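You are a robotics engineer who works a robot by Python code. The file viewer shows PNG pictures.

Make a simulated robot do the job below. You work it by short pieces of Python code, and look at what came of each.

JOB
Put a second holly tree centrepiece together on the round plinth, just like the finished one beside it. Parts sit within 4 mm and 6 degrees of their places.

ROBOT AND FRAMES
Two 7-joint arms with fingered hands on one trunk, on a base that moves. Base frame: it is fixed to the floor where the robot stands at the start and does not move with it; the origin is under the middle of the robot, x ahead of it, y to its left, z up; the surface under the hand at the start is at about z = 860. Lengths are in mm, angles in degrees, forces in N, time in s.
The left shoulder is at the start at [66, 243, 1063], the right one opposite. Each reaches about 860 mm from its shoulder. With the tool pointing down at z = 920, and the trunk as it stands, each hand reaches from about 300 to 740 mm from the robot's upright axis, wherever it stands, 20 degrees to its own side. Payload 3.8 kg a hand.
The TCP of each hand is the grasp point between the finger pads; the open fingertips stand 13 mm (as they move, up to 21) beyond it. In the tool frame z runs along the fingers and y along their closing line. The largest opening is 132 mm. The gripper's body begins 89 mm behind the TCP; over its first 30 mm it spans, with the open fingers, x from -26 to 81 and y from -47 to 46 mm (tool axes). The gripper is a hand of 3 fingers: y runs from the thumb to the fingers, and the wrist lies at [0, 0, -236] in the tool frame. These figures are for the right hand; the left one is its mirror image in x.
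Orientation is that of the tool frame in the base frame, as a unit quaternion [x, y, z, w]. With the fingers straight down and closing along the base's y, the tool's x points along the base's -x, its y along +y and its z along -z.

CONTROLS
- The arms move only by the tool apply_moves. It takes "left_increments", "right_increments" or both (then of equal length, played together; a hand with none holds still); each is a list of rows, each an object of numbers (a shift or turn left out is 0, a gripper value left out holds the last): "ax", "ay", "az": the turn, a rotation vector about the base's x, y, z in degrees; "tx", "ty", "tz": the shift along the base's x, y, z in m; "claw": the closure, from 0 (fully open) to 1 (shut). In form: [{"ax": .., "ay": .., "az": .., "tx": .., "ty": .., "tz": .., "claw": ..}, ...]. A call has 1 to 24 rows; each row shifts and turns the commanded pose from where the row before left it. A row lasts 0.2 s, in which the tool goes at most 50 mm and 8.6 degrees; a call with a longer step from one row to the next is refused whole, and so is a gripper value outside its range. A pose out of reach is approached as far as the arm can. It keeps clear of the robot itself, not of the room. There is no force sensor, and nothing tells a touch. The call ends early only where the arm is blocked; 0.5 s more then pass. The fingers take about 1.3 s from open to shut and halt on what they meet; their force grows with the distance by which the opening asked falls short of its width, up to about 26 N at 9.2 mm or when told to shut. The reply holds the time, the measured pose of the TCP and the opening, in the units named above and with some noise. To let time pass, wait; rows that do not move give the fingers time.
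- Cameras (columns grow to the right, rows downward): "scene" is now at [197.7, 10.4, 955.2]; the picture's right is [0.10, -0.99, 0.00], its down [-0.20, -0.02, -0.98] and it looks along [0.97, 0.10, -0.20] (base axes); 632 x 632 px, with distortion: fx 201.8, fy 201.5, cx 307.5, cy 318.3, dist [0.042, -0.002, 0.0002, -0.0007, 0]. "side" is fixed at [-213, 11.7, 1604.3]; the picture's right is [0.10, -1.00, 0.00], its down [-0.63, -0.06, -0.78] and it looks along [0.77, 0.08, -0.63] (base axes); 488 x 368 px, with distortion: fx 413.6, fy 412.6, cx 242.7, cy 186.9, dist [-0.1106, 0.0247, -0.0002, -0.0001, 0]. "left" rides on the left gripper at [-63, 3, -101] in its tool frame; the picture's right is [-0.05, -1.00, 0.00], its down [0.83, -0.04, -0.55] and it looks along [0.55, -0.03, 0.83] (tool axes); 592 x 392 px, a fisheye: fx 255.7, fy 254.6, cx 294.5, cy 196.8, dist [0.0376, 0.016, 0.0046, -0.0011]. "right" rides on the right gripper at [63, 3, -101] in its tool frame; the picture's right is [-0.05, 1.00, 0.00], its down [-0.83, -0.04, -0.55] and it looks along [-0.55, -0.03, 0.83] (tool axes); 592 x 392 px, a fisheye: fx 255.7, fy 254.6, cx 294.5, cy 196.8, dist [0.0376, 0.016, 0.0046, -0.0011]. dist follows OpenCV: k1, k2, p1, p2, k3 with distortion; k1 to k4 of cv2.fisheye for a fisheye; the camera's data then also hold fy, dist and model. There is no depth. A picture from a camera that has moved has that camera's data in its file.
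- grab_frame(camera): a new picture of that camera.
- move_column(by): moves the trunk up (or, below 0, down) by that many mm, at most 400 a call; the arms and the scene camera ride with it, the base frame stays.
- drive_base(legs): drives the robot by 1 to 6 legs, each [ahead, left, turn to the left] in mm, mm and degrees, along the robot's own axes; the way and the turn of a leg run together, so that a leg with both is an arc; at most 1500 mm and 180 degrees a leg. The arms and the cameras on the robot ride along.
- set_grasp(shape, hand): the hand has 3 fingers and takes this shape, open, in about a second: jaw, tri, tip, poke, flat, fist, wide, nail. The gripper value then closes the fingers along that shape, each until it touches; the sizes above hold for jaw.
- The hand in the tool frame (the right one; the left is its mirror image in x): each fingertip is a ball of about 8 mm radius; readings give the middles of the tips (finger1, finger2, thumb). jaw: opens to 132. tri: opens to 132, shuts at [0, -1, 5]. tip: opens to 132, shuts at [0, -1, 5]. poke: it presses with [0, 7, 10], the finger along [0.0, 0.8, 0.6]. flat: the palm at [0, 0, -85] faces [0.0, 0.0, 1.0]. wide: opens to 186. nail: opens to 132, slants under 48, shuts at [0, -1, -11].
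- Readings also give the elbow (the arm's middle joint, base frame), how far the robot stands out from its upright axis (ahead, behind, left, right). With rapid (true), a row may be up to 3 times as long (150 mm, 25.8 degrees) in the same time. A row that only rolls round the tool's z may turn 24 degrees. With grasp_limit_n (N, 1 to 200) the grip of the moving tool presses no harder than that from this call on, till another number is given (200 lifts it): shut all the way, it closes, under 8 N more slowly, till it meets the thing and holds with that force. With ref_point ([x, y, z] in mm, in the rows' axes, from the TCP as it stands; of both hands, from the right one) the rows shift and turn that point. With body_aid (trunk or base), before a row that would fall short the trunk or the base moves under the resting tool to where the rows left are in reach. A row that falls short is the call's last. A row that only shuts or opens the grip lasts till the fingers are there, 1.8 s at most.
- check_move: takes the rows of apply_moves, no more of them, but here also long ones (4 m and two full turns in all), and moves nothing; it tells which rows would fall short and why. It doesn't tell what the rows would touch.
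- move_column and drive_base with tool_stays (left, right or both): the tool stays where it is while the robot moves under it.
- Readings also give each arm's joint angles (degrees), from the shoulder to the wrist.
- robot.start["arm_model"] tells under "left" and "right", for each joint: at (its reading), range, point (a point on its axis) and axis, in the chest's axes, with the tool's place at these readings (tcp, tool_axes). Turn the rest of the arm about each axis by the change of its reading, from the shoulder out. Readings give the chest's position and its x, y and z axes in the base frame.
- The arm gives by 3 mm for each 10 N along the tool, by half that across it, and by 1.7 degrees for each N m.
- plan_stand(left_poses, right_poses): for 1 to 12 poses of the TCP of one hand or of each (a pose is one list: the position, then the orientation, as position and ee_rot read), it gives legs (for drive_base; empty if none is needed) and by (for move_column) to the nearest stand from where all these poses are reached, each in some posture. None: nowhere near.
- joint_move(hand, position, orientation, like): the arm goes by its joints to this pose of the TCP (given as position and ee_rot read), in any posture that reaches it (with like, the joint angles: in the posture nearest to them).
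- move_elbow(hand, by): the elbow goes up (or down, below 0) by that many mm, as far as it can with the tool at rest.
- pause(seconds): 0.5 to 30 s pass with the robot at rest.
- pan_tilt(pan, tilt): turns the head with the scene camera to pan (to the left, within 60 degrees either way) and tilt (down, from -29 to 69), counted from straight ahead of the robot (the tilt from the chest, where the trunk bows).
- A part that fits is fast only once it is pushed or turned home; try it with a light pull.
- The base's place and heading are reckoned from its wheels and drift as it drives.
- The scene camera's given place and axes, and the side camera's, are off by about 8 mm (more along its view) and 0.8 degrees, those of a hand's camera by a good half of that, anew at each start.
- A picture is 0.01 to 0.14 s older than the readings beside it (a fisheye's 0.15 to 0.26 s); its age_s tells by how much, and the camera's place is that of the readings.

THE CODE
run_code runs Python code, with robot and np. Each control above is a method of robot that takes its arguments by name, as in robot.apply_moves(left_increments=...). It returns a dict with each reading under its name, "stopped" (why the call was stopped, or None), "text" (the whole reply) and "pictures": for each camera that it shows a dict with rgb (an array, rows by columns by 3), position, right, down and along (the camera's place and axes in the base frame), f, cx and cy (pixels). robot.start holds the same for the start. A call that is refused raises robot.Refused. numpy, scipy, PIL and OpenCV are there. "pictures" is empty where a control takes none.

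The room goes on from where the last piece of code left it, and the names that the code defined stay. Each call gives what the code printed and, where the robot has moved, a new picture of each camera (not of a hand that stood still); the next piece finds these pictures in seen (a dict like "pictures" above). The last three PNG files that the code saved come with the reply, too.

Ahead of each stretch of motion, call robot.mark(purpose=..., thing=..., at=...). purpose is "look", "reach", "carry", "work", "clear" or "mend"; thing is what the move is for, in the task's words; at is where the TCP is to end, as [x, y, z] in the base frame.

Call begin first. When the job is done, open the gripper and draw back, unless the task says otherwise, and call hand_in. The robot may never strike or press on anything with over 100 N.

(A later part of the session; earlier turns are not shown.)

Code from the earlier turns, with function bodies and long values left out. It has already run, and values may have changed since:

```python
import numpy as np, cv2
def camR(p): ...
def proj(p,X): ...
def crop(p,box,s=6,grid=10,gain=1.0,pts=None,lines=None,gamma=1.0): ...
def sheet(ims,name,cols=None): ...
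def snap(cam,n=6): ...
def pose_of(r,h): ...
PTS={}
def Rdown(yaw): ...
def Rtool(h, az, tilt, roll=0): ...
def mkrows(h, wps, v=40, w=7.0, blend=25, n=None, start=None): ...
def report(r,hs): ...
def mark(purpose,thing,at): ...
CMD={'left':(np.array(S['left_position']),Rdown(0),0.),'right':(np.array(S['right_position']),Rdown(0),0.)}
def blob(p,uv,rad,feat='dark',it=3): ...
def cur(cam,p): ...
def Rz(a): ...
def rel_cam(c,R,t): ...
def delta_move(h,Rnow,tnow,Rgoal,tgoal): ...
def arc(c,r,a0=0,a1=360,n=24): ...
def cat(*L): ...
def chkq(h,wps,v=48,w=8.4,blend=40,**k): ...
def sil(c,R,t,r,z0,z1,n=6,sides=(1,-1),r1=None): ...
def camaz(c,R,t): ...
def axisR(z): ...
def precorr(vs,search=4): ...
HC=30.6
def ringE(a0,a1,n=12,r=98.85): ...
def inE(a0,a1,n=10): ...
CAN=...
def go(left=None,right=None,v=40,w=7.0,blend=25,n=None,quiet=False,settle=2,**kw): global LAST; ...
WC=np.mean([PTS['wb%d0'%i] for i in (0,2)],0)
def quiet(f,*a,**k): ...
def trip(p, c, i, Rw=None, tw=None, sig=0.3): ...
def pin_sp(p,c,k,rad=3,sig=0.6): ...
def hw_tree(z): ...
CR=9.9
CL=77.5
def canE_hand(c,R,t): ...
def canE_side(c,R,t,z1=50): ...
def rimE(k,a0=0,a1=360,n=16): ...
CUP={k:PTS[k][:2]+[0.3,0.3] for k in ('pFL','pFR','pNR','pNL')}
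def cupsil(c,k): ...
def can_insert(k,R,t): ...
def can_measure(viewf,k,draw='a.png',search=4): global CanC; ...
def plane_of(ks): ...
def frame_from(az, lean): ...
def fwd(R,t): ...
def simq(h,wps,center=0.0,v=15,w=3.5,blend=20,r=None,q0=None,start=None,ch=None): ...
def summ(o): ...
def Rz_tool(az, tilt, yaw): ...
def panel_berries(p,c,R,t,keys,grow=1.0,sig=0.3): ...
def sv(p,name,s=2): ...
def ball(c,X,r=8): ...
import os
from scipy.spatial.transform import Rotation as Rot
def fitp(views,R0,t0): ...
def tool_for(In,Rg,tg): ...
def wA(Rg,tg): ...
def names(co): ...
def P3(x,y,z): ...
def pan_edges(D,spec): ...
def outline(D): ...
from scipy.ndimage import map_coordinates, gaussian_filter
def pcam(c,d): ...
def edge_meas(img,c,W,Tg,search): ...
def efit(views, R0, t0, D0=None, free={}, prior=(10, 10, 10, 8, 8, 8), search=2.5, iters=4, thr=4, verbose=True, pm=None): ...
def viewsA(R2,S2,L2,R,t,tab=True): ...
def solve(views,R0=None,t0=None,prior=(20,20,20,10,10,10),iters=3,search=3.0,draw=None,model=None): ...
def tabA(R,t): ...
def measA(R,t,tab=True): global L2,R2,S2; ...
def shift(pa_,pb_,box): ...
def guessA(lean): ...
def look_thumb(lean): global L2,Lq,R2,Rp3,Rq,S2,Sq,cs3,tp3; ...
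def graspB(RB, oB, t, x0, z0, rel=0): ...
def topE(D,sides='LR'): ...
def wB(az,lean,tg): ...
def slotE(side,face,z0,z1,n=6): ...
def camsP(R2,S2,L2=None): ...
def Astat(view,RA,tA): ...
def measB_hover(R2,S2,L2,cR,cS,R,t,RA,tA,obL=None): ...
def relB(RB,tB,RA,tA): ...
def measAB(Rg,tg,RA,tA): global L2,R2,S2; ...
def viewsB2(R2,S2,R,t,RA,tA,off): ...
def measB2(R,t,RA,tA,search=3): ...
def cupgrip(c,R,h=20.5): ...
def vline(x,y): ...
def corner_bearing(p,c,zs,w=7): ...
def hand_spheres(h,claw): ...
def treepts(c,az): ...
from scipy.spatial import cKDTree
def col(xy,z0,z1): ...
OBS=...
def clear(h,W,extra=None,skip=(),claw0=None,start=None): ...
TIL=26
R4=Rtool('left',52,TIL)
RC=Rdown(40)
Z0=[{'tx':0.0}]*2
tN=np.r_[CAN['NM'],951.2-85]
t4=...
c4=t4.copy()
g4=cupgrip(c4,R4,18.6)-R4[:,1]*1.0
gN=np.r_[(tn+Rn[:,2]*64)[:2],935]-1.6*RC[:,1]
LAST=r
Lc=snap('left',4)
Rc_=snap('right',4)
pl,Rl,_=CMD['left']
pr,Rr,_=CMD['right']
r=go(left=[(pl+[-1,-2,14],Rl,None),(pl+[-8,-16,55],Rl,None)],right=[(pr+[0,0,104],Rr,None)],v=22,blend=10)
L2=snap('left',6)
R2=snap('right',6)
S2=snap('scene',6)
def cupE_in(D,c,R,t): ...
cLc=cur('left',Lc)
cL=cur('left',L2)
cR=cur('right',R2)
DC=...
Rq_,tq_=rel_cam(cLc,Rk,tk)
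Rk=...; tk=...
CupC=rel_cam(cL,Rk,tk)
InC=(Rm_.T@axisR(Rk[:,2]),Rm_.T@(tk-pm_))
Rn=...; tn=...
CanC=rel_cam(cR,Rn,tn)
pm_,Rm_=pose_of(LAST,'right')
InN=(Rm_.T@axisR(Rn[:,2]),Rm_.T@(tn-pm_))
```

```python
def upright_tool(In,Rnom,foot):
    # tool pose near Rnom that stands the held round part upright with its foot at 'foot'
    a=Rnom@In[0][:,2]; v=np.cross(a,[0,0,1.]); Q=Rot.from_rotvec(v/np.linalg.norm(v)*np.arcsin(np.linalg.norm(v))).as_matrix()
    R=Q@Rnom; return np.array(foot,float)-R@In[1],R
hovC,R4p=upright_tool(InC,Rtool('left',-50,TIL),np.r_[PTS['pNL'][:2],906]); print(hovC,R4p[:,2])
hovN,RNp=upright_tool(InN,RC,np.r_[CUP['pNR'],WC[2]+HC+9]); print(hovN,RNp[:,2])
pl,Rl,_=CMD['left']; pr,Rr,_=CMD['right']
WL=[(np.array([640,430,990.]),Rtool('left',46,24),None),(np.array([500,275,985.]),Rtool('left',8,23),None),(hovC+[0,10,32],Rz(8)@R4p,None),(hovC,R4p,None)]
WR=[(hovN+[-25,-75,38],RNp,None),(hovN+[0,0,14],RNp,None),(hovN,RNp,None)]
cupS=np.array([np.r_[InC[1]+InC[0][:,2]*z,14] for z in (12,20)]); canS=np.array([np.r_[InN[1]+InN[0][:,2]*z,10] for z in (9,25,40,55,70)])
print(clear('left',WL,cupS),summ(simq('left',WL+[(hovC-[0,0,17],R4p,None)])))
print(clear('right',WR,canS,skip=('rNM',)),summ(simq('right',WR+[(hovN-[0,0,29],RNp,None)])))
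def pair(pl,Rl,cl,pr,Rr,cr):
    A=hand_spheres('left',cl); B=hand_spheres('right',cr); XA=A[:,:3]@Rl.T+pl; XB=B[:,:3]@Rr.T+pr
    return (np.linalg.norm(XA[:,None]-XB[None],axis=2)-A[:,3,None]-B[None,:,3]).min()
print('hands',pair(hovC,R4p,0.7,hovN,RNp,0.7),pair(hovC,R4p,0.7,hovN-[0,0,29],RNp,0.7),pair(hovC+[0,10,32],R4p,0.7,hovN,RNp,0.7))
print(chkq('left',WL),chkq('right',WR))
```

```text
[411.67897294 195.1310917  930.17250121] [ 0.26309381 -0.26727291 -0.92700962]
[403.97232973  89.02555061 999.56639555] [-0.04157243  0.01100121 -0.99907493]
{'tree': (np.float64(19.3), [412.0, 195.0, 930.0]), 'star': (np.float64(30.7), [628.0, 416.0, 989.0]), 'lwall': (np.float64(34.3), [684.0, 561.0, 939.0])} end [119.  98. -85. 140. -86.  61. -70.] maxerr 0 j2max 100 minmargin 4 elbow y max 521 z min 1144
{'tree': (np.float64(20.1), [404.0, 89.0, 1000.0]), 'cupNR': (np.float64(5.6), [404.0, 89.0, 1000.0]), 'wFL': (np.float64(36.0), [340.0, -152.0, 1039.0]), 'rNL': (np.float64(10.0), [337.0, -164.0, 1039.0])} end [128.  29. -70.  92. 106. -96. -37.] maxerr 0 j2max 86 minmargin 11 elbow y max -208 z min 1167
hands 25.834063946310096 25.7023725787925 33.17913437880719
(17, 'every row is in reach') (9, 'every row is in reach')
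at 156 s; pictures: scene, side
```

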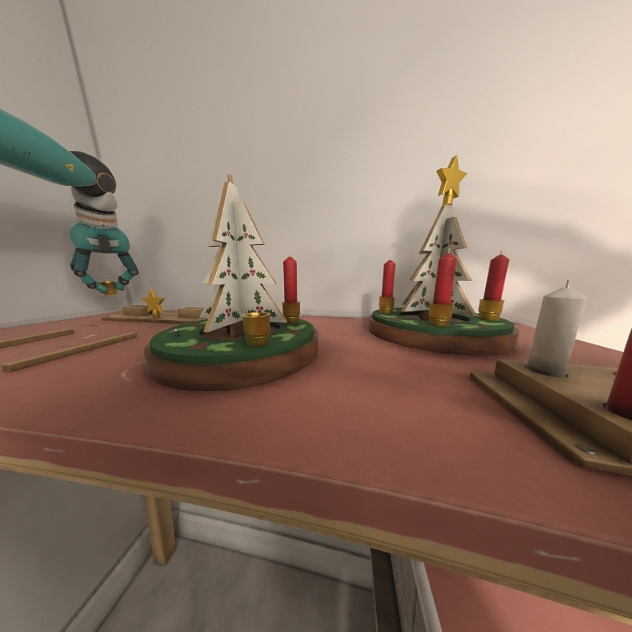

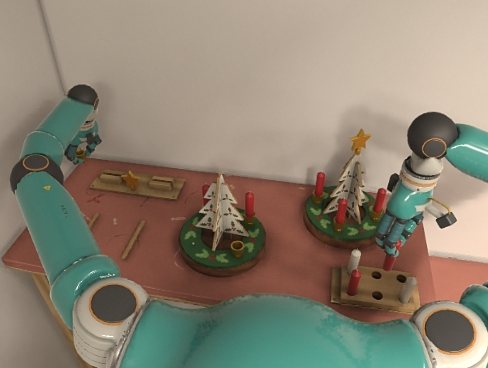

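```python
WL=[(np.array([640,430,990.]),Rtool('left',46,24),None),(np.array([492,272,985.]),Rtool('left',4,23),None)]
print(pair(WL[-1][0],WL[-1][1],0.8,hovN,RNp,0.7))
mark('carry','red candle',hovN-[0,0,27])
r=go(left=WL,right=WR,v=32,w=5,blend=25,settle=3)
def cviews_NR(Rd,Sd,Ld=None):
    cR=cur('right',Rd); cS=cur('scene',Sd)
    return [dict(p=Rd,c=cR,oe=canE_hand,se=cat(ringE(-200,-90,16),rimE('pNR',130,310,14)),sig=(1,0.2),gain=1.4,box=(230,40,370,220)),
    dict(p=Sd,c=cS,oe=canE_side,se=cat(ringE(135,255,20),cupsil(cS,'pNR'),cupsil(cS,'pFR')),sp=pin_sp(Sd,cS,'pNL',2.2),sig=(1,0.2),gain=1.3,box=(215,215,305,360))]
def can_meas(viewf,k,hand_only=False):
    global CanC,R2,S2,L2
    R2=snap('right',6); S2=snap('scene',6); L2=snap('left',4)
    vs=precorr(viewf(R2,S2,L2)); c0=vs[0]['c']
    R,t,_=quiet(solve,[dict(p=vs[0]['p'],c=c0,oe=canE_hand,sig=(0.001,0.001))],camR(c0)@CanC[0],c0['position']+camR(c0)@CanC[1],prior=(3,3,1,4,4,0.01),search=5,iters=4)
    R,t,cs=solve(vs,R,t,prior=(10,10,10,8,8,0.01),search=3,iters=4,draw='x'); CanC=rel_cam(cs[0],R,t)
    print('foot - cup',(t[:2]-CUP[k]).round(2),'over rim %.1f'%(t[2]-WC[2]-HC),R[:,2].round(3)); return R,t
Rn,tn=can_meas(cviews_NR,'pNR')
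```

```text
90.6920544790243
t 160.2 stopped None
left [490.5 273.4 986.1] err [-1.5  1.4  1.1] [0.18 0.16 0.25] w 14.5 tips [[-12.1, 20.6, 6.4], [11.8, 13.8, 5.2], [0.1, -17.1, 5.5]] q [131.5, 94.4, -86.2, 126.0, -88.2, 80.1, -24.9] elbow [222.5, 508.4, 1192.2]
right [405.3  88.1 999.5] err [ 1.3 -0.9 -0.1] [ 0.04 -0.19  0.13] w 10.0 tips [[12.6, 13.0, 4.9], [-12.8, 12.3, 5.2], [0.5, -13.1, 4.3]] q [132.3, 29.7, -69.0, 89.8, 109.4, -97.5, -38.2] elbow [392.9, -209.6, 1184.3]
chest [40.9, -0.7, 1073.4] [0.892, 0.0, -0.4521] base [-1.1, -0.1, -0.2] out [523.0, 280.0, 579.0, 299.0]
rms 0.68 sd [0.14 0.12 0.23 0.18 0.19 0.01] {}
foot - cup [1.21 2.04] over rim 9.7 [ 0.014 -0.     1.   ]
at 160 s; pictures: scene, right, left, side, a1.png, a2.png
```

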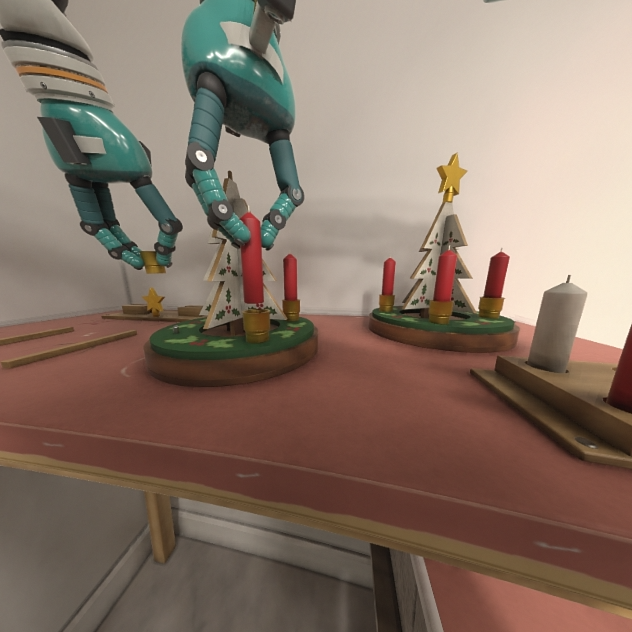

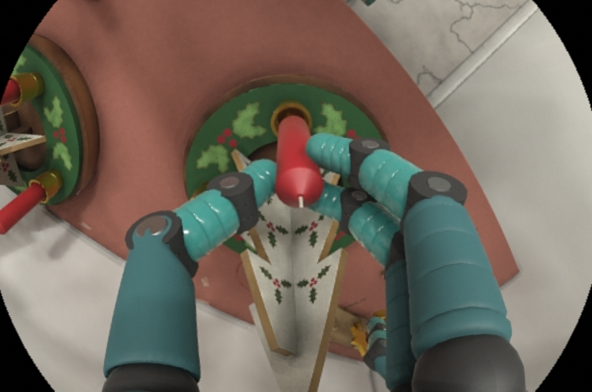

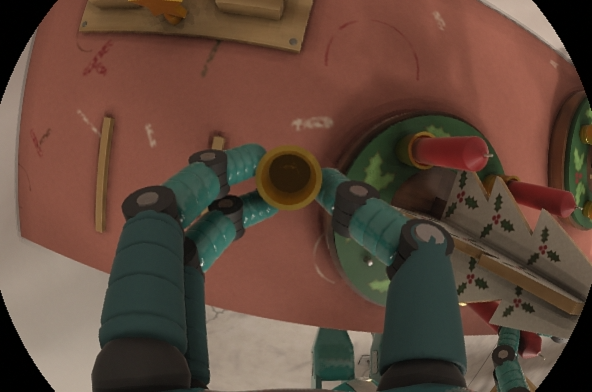

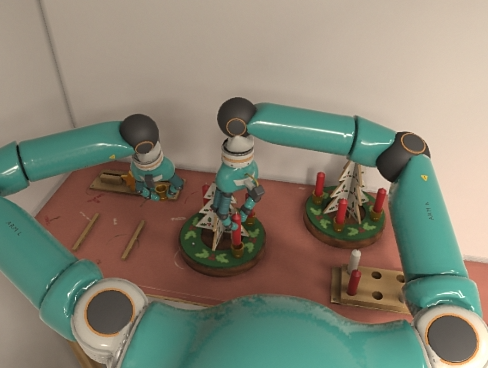

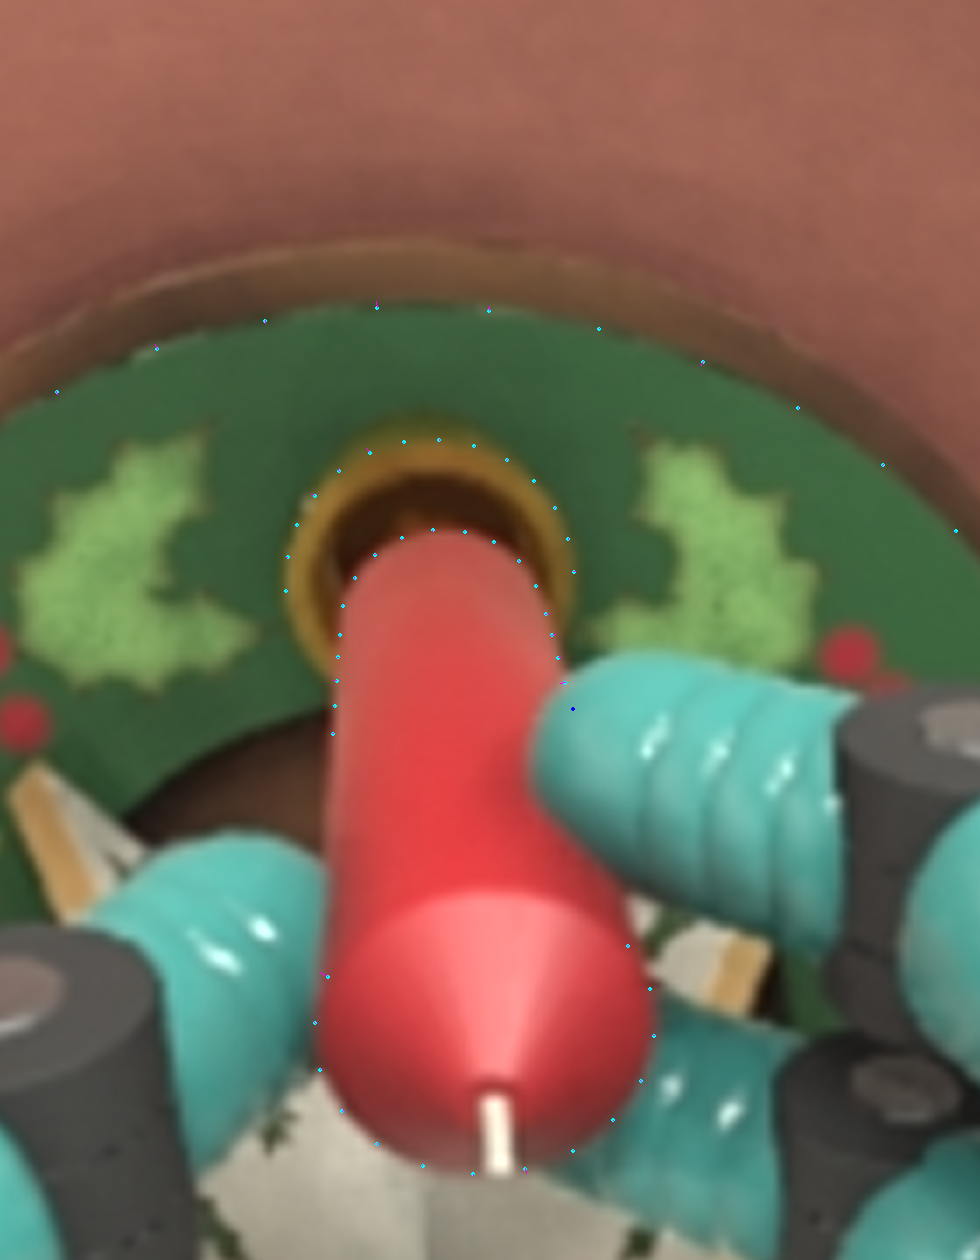

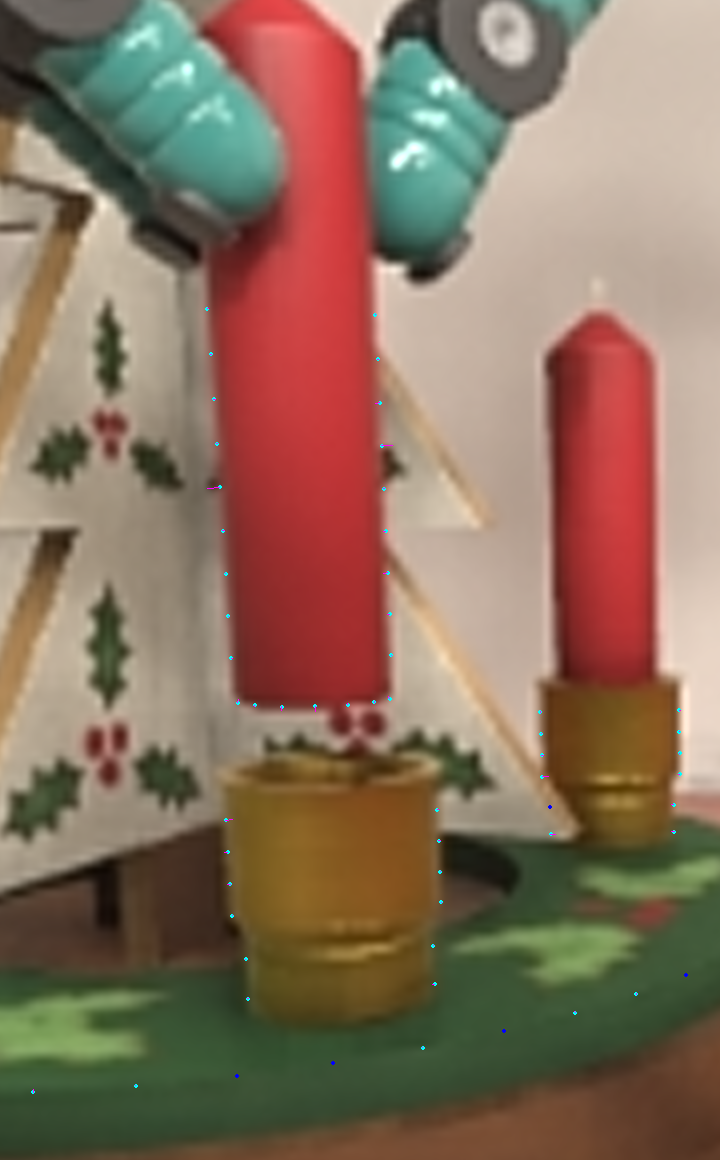

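```python
r=can_insert('pNR',Rn,tn)
def can_in2(viewf,k):
    global R2,S2,L2
    R2=snap('right',6); S2=snap('scene',6); L2=snap('left',4)
    vs=precorr(viewf(R2,S2,L2)); c0=vs[0]['c']
    vs[0]['oe']=lambda c,R,t:cat(sil(c,R,t,CR,24,40,4),arc([0,0,CL],CR,camaz(c,R,t)+60,camaz(c,R,t)+300,14))
    for v in vs[1:]: v['oe']=lambda c,R,t:sil(c,R,t,CR,22,52,9)
    R,t,cs=solve(vs,camR(c0)@CanC[0],c0['position']+camR(c0)@CanC[1],prior=(10,10,10,8,8,0.01),search=3,iters=4,draw='x')
    print('foot - cup',(t[:2]-CUP[k]).round(2),'foot above wreath %.1f'%(t[2]-WC[2]),R[:,2].round(3)); return R,t
Rn,tn=can_in2(cviews_NR,'pNR')
```

```text
(8, 'every row is in reach')
t 162.5 stopped None
right [401.1  88.  972.5] err [-0.7  1.   2.2] [0.26 0.08 0.13] w 10.7 tips [[12.6, 13.0, 4.9], [-11.7, 10.7, 4.3], [0.5, -13.1, 4.3]] q [129.7, 29.9, -70.1, 93.3, 106.7, -95.1, -36.5] elbow [397.4, -211.8, 1170.1]
chest [40.7, -0.9, 1073.4] [0.8921, 0.0, -0.4518] base [-1.1, -0.1, -0.2] out [523.0, 280.0, 579.0, 302.0]
rms 0.77 sd [0.5  0.41 0.73 0.45 0.49 0.01] {}
foot - cup [2.3  1.39] foot above wreath 14.7 [-0.033 -0.016  0.999]
at 163 s; pictures: scene, right, side, a1.png, a2.png
```

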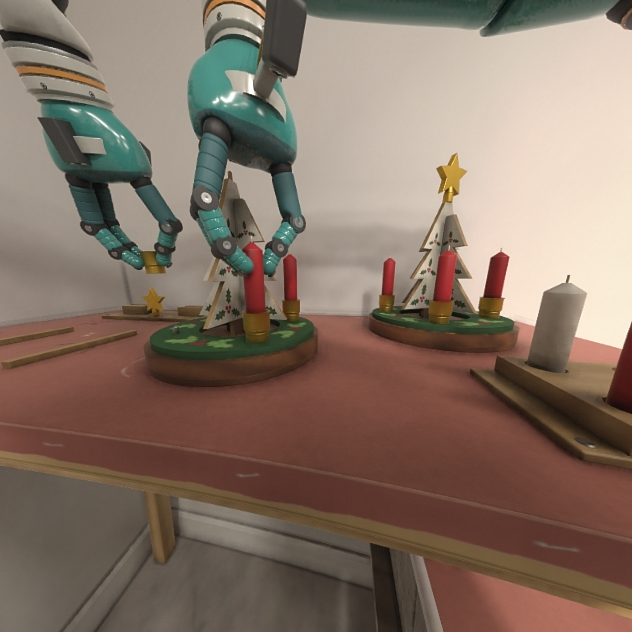

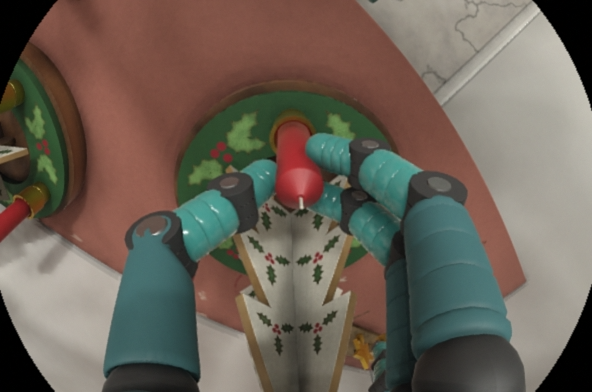

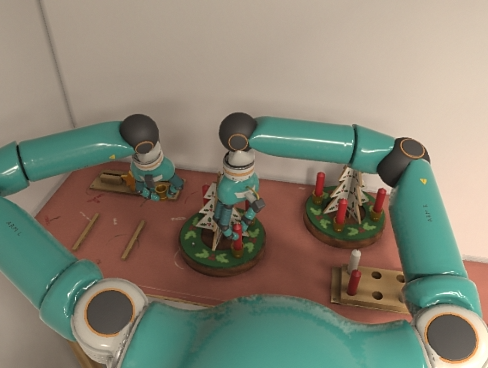

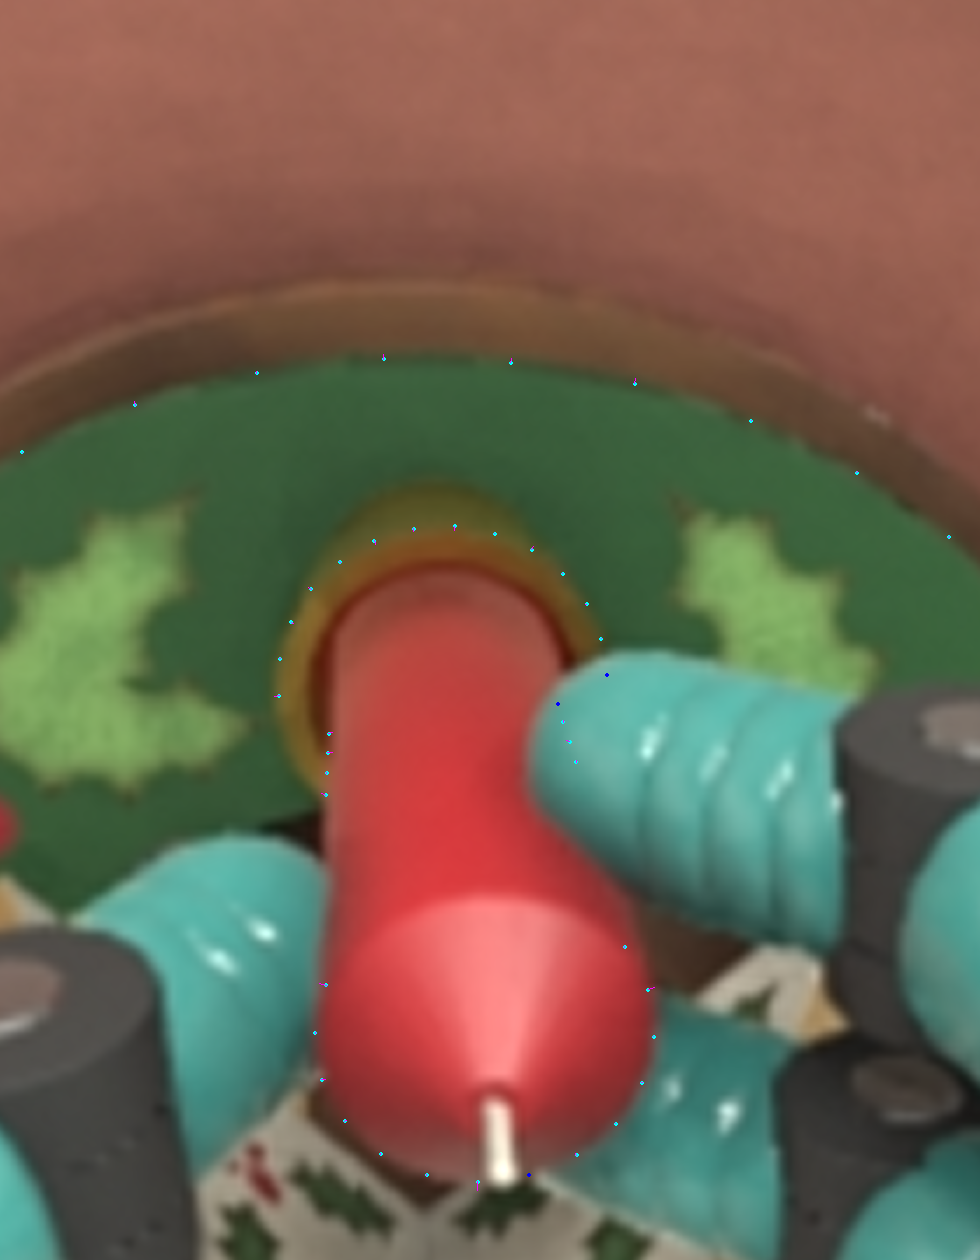

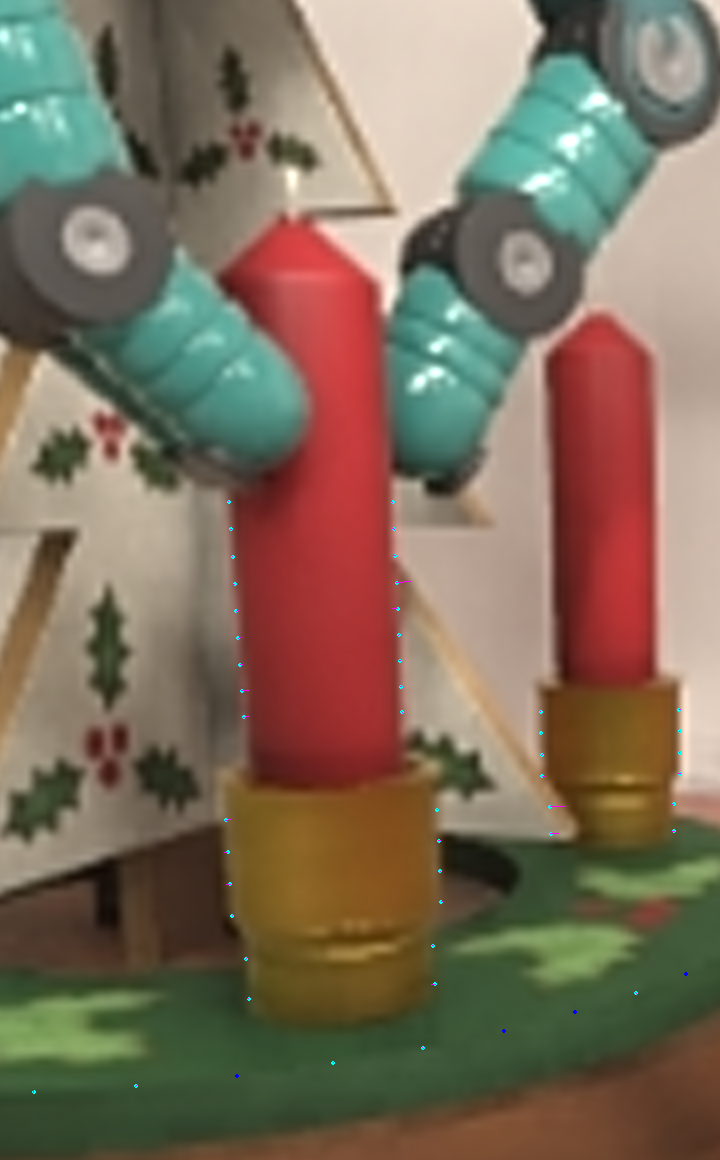

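```python
def apex_h(p,c,xy,guess=989.5):
    im=p['rgb']; F=((im[...,0]-im[...,1])/(im.sum(2)+30)).astype(np.float32)
    zs=np.arange(guess-8,guess+8,0.1); best=[]
    for dx in np.arange(-2.5,2.6,0.5):
        n=np.array([-(xy[1]-c['position'][1]),xy[0]-c['position'][0]]); n/=np.linalg.norm(n)
        uv=proj(c,np.c_[np.tile(xy+dx*n,(len(zs),1)),zs]); f=map_coordinates(F,[uv[:,1],uv[:,0]],order=1)
        th=(f[:15].mean()+f[-15:].mean())/2; best.append(zs[np.where(f>th)[0].max()])
    return max(best)
vs=camsP(R2,S2) if False else precorr(cviews_NR(R2,S2)); cS=vs[1]['c']
print('apex over wreath',[round(apex_h(S2,cS,CUP[k])-WC[2],1) for k in ('pNR','pFR')])
pr,Rr,_=CMD['right']; RC2=Rdown(-55)
gN=np.r_[CAN['NL'],935]-1.6*RC2[:,1]
WR=[(pr+[-2,-2,50],Rr,0.7),(np.array([365,-20,1022.]),Rdown(0),None),(gN+[0,0,52],RC2,0.72)]
WL=[(hovC+[3,14,36],Rz(10)@R4p,None),(hovC,R4p,None)]
OBS['cNR']=(cKDTree(col(CUP['pNR'],900,988)),10); OBS.pop('rNM')
mark('clear','red candle',WR[0][0])
r=go(right=[(pr+[0,0,3],None,0.7)],n=3,settle=0,quiet=True)
print(clear('right',WR+[(gN,RC2,None)]),summ(simq('right',WR+[(gN,RC2,None)]))); print(clear('left',WL,cupS))
n=max(len(mkrows('right',WR,40,7,20)[0]),8)
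rl,cml=mkrows('left',WL,20,5,20,n-3); rr,cmr=mkrows('right',WR,40,7,20,n)
print(n,min(pair(*a,*b) for a,b in zip([CMD['left']]*3+cml,cmr)))
r=robot.apply_moves(right_increments=rr[:3]); print(r['stopped'])
mark('carry','candle cup',hovC-[0,0,14.5])
r=robot.apply_moves(left_increments=rl+Z0,right_increments=rr[3:]+Z0); LAST=r; CMD['left']=cml[-1]; CMD['right']=cmr[-1]; report(r,['left','right'])
L2=snap('left',6); R2=snap('right',6); S2=snap('scene',8)
crop(L2,(150,40,450,330),s=3,grid=0,gain=1.5).save('a1.png'); crop(S2,(135,270,225,360),s=10,grid=0,gain=1.3).save('a2.png')
```

```text
apex over wreath [np.float64(98.7), np.float64(97.8)]
{'tree': (np.float64(21.2), [402.0, 87.0, 975.0]), 'wFL': (np.float64(2.6), [327.0, -162.0, 935.0]), 'rNL': (np.float64(9.1), [327.0, -162.0, 948.0]), 'cNR': (np.float64(9.4), [401.0, 86.0, 992.0])} end [127.  79. -78. 141. 111. -84.  54.] maxerr 0 j2max 80 minmargin 3 elbow y max -211 z min 1174
{'tree': (np.float64(19.3), [412.0, 195.0, 930.0])}
17 90.94681615078437
None
t 168.3 stopped None
left [411.2 196.3 931.4] err [-0.5  1.2  1.2] [ 0.17 -0.01  0.45] w 14.9 tips [[-12.1, 20.6, 6.4], [11.8, 13.8, 5.2], [0.1, -17.1, 5.5]] q [122.4, 98.4, -83.5, 139.8, -82.4, 63.2, -70.3] elbow [209.1, 520.9, 1175.2]
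right [ 327.3 -161.8  988.4] err [0.  0.3 1.4] [-0.11 -0.2   0.49] w 37.1 tips [[12.1, 26.0, 4.8], [-12.5, 27.0, 5.6], [-0.4, -27.9, 4.2]] q [133.1, 79.8, -73.8, 136.6, 119.9, -89.6, 51.4] elbow [286.3, -457.7, 1209.9]
chest [40.7, -0.4, 1074.8] [0.8926, 0.0, -0.4508] base [-1.1, -0.1, -0.2] out [458.0, 280.0, 590.0, 521.0]
at 168 s; pictures: scene, right, left, side, a1.png, a2.png
```

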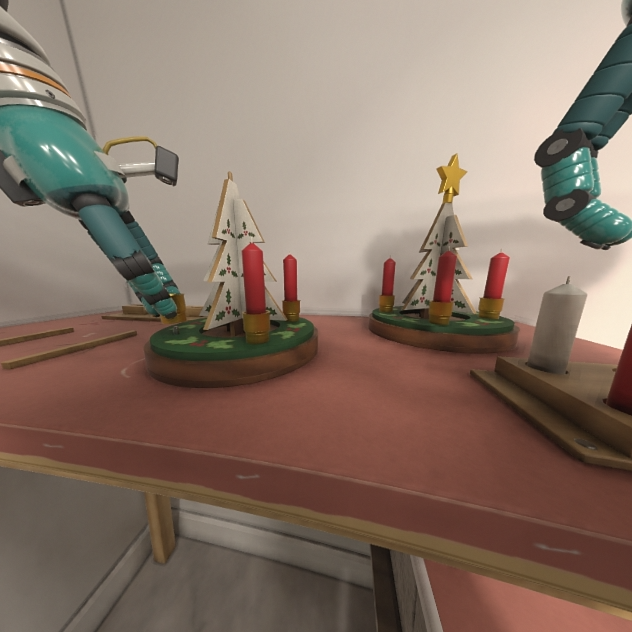

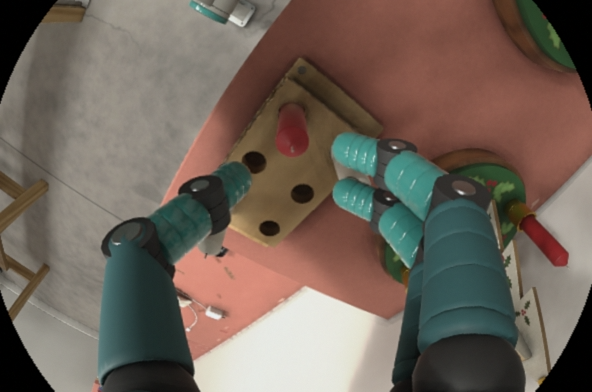

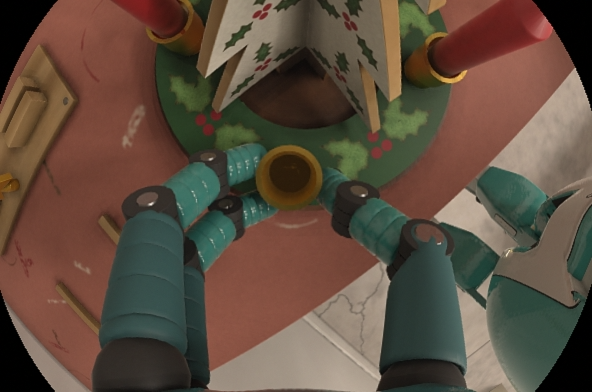

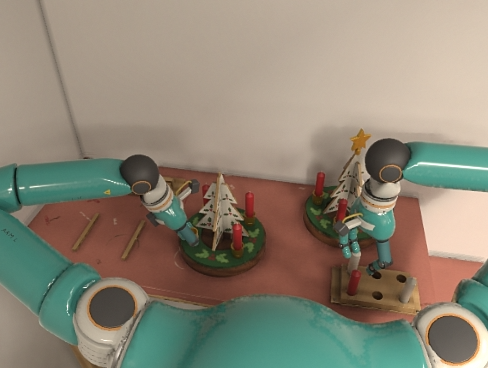

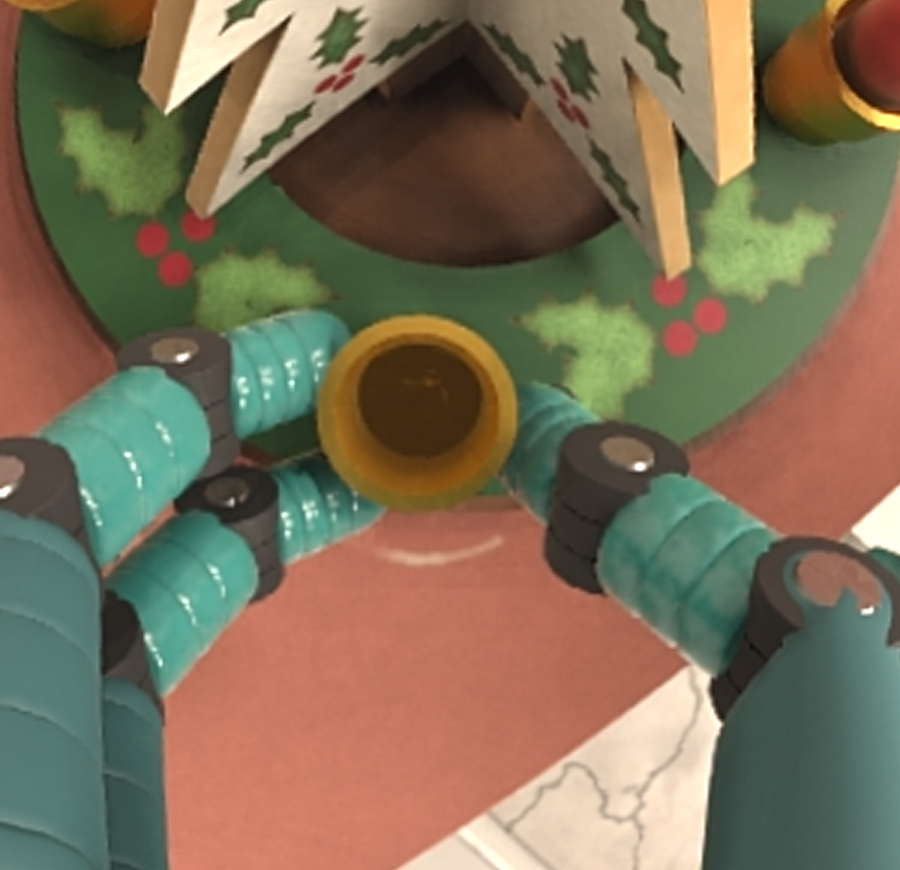

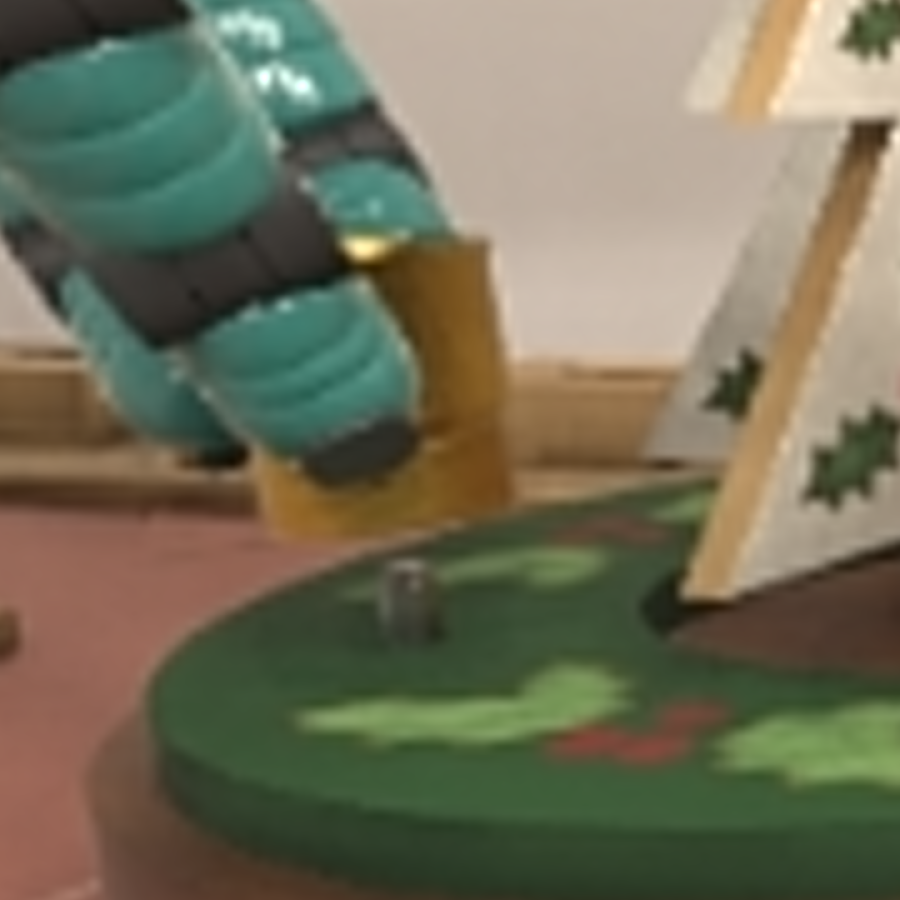

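```python
DC['fr']=10.15
def cup_meas(low=False):
    global CupC,L2,S2,R2
    L2=snap('left',8); S2=snap('scene',8)
    cL=cur('left',L2); cS=cur('scene',S2)
    vs=quiet(precorr,[dict(p=L2,c=cL,se=cat(inE(85,165,14),ringE(55,90,8),ringE(160,200,8)),sp=trip(L2,cL,1)+trip(L2,cL,2),sig=(1,0.2),gain=1.6,box=(180,90,400,230)),
       dict(p=S2,c=cS,se=cat(ringE(135,255,20),inE(110,170,8),cupsil(cS,'pNR'),cupsil(cS,'pFR')),sp=[] if low else [(PTS['pNL']-[0,0,0.0],blob(S2,proj(cS,PTS['pNL'])[0],2.2,'bright'),1.0)],sig=(1,0.2),gain=1.4,box=(140,280,215,350))])
    c0=vs[0]['c']
    R,t,_,_=efit([dict(p=L2,c=c0,oe=cupE_in,sig=(0.001,0.001))],camR(c0)@CupC[0],c0['position']+camR(c0)@CupC[1],DC,prior=(2,2,1,4,4,0.01),search=2.5,iters=4,verbose=False)
    vs[0]['oe']=cupE_in
    def sideE(D,c,R,t):
        a=camaz(c,R,t); return cat(arc([0,0,0],12.0,a-75,a+75,11),sil(c,R,t,12.0,1,7,3),sil(c,R,t,13.3,12,25,5,(1,)))
    vs[1]['oe']=sideE
    R,t,_,cs=efit(vs,R,t,DC,prior=(5,5,5,6,6,0.01),search=2.2,iters=5)
    CupC=rel_cam(cs[0],R,t); print('foot - pin',(t-PTS['pNL']).round(2),'above wreath %.2f'%(t[2]-WC[2]),R[:,2].round(3))
    if not low:
        # the pin's own outline in the scene picture
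        Rp_,tp_,_,_=efit([dict(p=S2,c=cs[1],oe=lambda D,c,R,t:sil(c,R,t,2.95,-6.5,-2,4),sig=(0.001,0.001))],np.eye(3),PTS['pNL'],prior=(1,1,0.01,0.01,0.01,0.01),search=1.5,iters=3,verbose=False); print('pin seen',(tp_-PTS['pNL']).round(2))
    return axisR(R[:,2]),t
Rk,tk=cup_meas()
```

```text
rms 0.74 sd [0.15 0.14 0.17 0.29 0.29 0.01] {}
foot - pin [-1.56 -0.16  7.59] above wreath 15.47 [-0.024  0.02   1.   ]
pin seen [-0.37  0.47 -0.  ]
at 168 s; pictures: a1.png, a2.png
```

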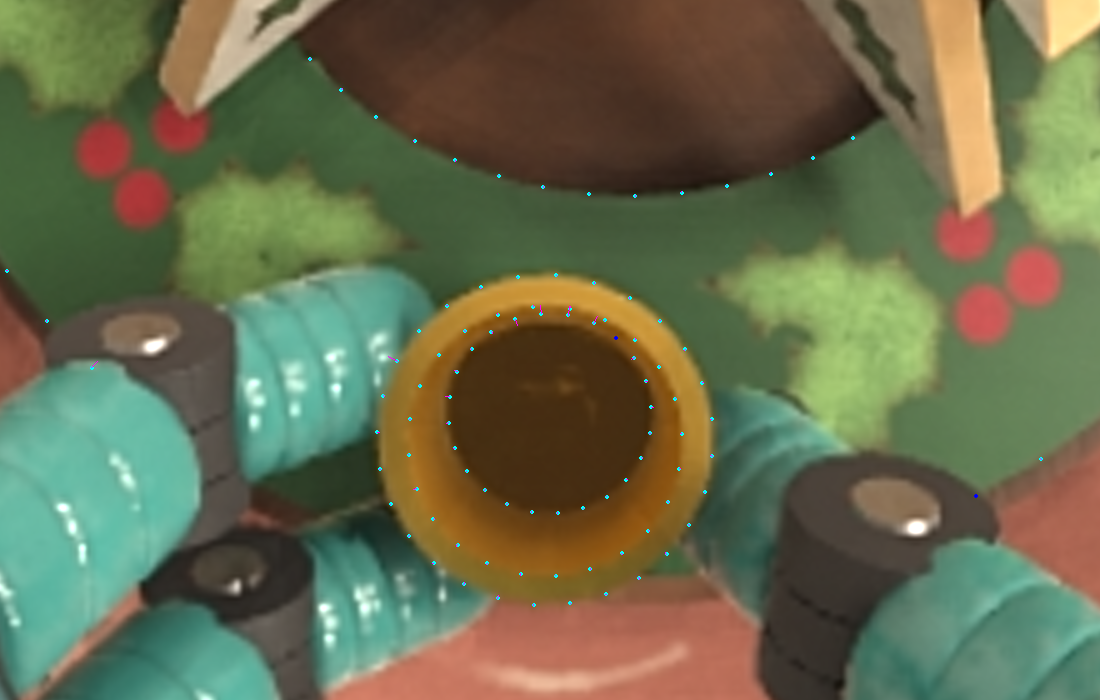

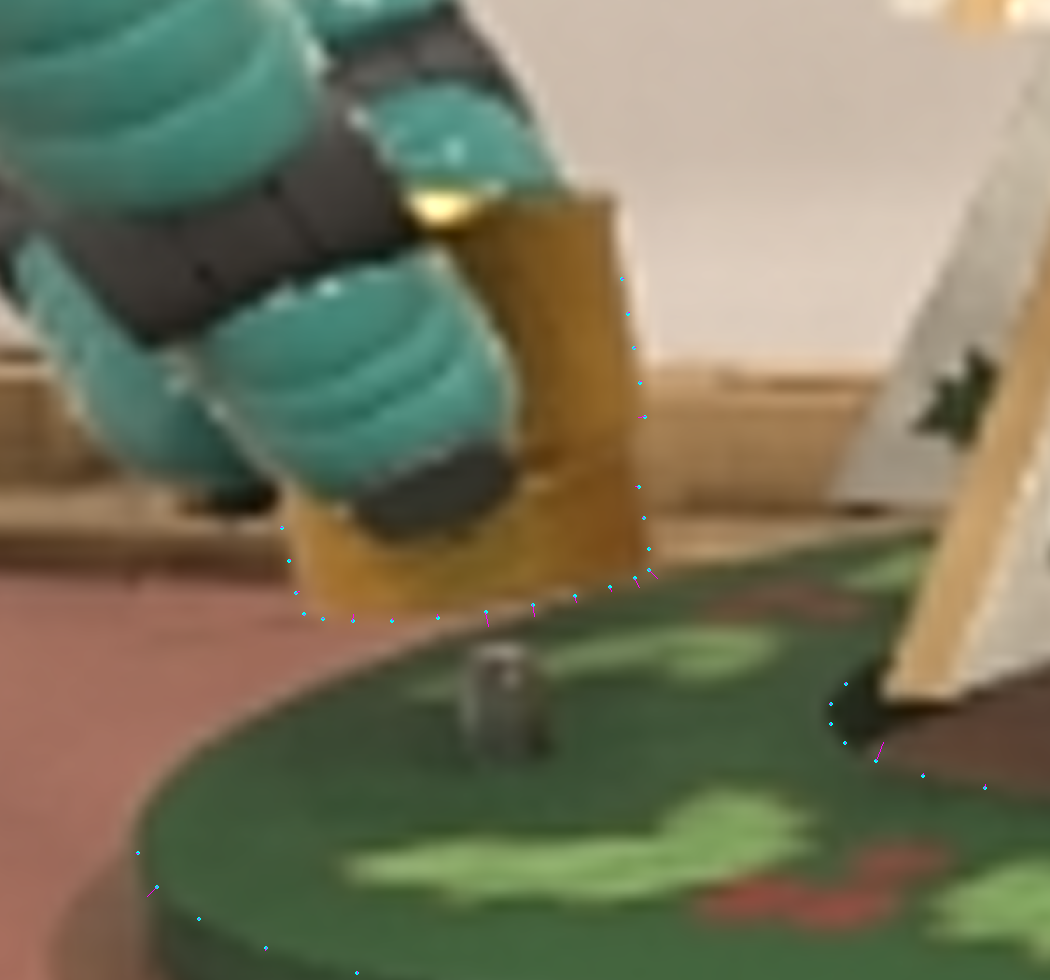

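```python
pinT=PTS['pNL'][:2]+[-0.15,0.2]
p,R=delta_move('left',Rk,tk,np.eye(3),np.r_[pinT,901.2])
r=go(left=[(p,R,None)],v=4,w=2.5)
Rk,tk=cup_meas(True); d=pinT-tk[:2]
if np.linalg.norm(d)<1.5:
    p=CMD['left'][0]; mark('work','candle cup',p+np.r_[d,WC[2]-tk[2]])
    r=go(left=[(p+np.r_[d,-1.0],None,None),(p+np.r_[d,WC[2]-tk[2]-3.0],None,None)],v=3,blend=0)
    Rk,tk=cup_meas(True)
```

```text
t 169.4 stopped None
left [413.4 195.7 925.5] err [-0.3  0.7  1. ] [ 0.2  -0.02  0.46] w 14.9 tips [[-12.1, 20.6, 6.4], [11.8, 13.8, 5.2], [0.1, -17.1, 5.5]] q [122.0, 96.4, -83.8, 138.6, -82.5, 64.5, -69.7] elbow [217.3, 518.8, 1178.1]
chest [40.7, -0.4, 1074.8] [0.8926, 0.0, -0.4508] base [-1.1, -0.1, -0.2] out [462.0, 280.0, 585.0, 521.0]
rms 0.77 sd [0.15 0.14 0.17 0.29 0.29 0.01] {}
foot - pin [ 0.22 -0.91  1.57] above wreath 9.44 [-0.002 -0.     1.   ]
t 171.3 stopped None
left [412.9 195.  914.4] err [-0.4 -1.1  2.3] [ 0.13 -0.38  0.56] w 15.2 tips [[-12.1, 20.6, 6.4], [11.8, 13.8, 5.2], [-0.8, -16.3, 5.1]] q [124.3, 96.6, -88.2, 139.3, -84.4, 62.5, -69.3] elbow [217.3, 517.9, 1174.1]
chest [40.6, -0.6, 1072.8] [0.8917, 0.0, -0.4527] base [-1.1, -0.1, -0.2] out [461.0, 280.0, 585.0, 521.0]
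rms 0.70 sd [0.14 0.14 0.16 0.28 0.28 0.01] {}
foot - pin [-0.24  0.61 -7.7 ] above wreath 0.18 [ 0.005 -0.016  1.   ]
at 171 s; pictures: scene, left, side, a1.png, a2.png
```

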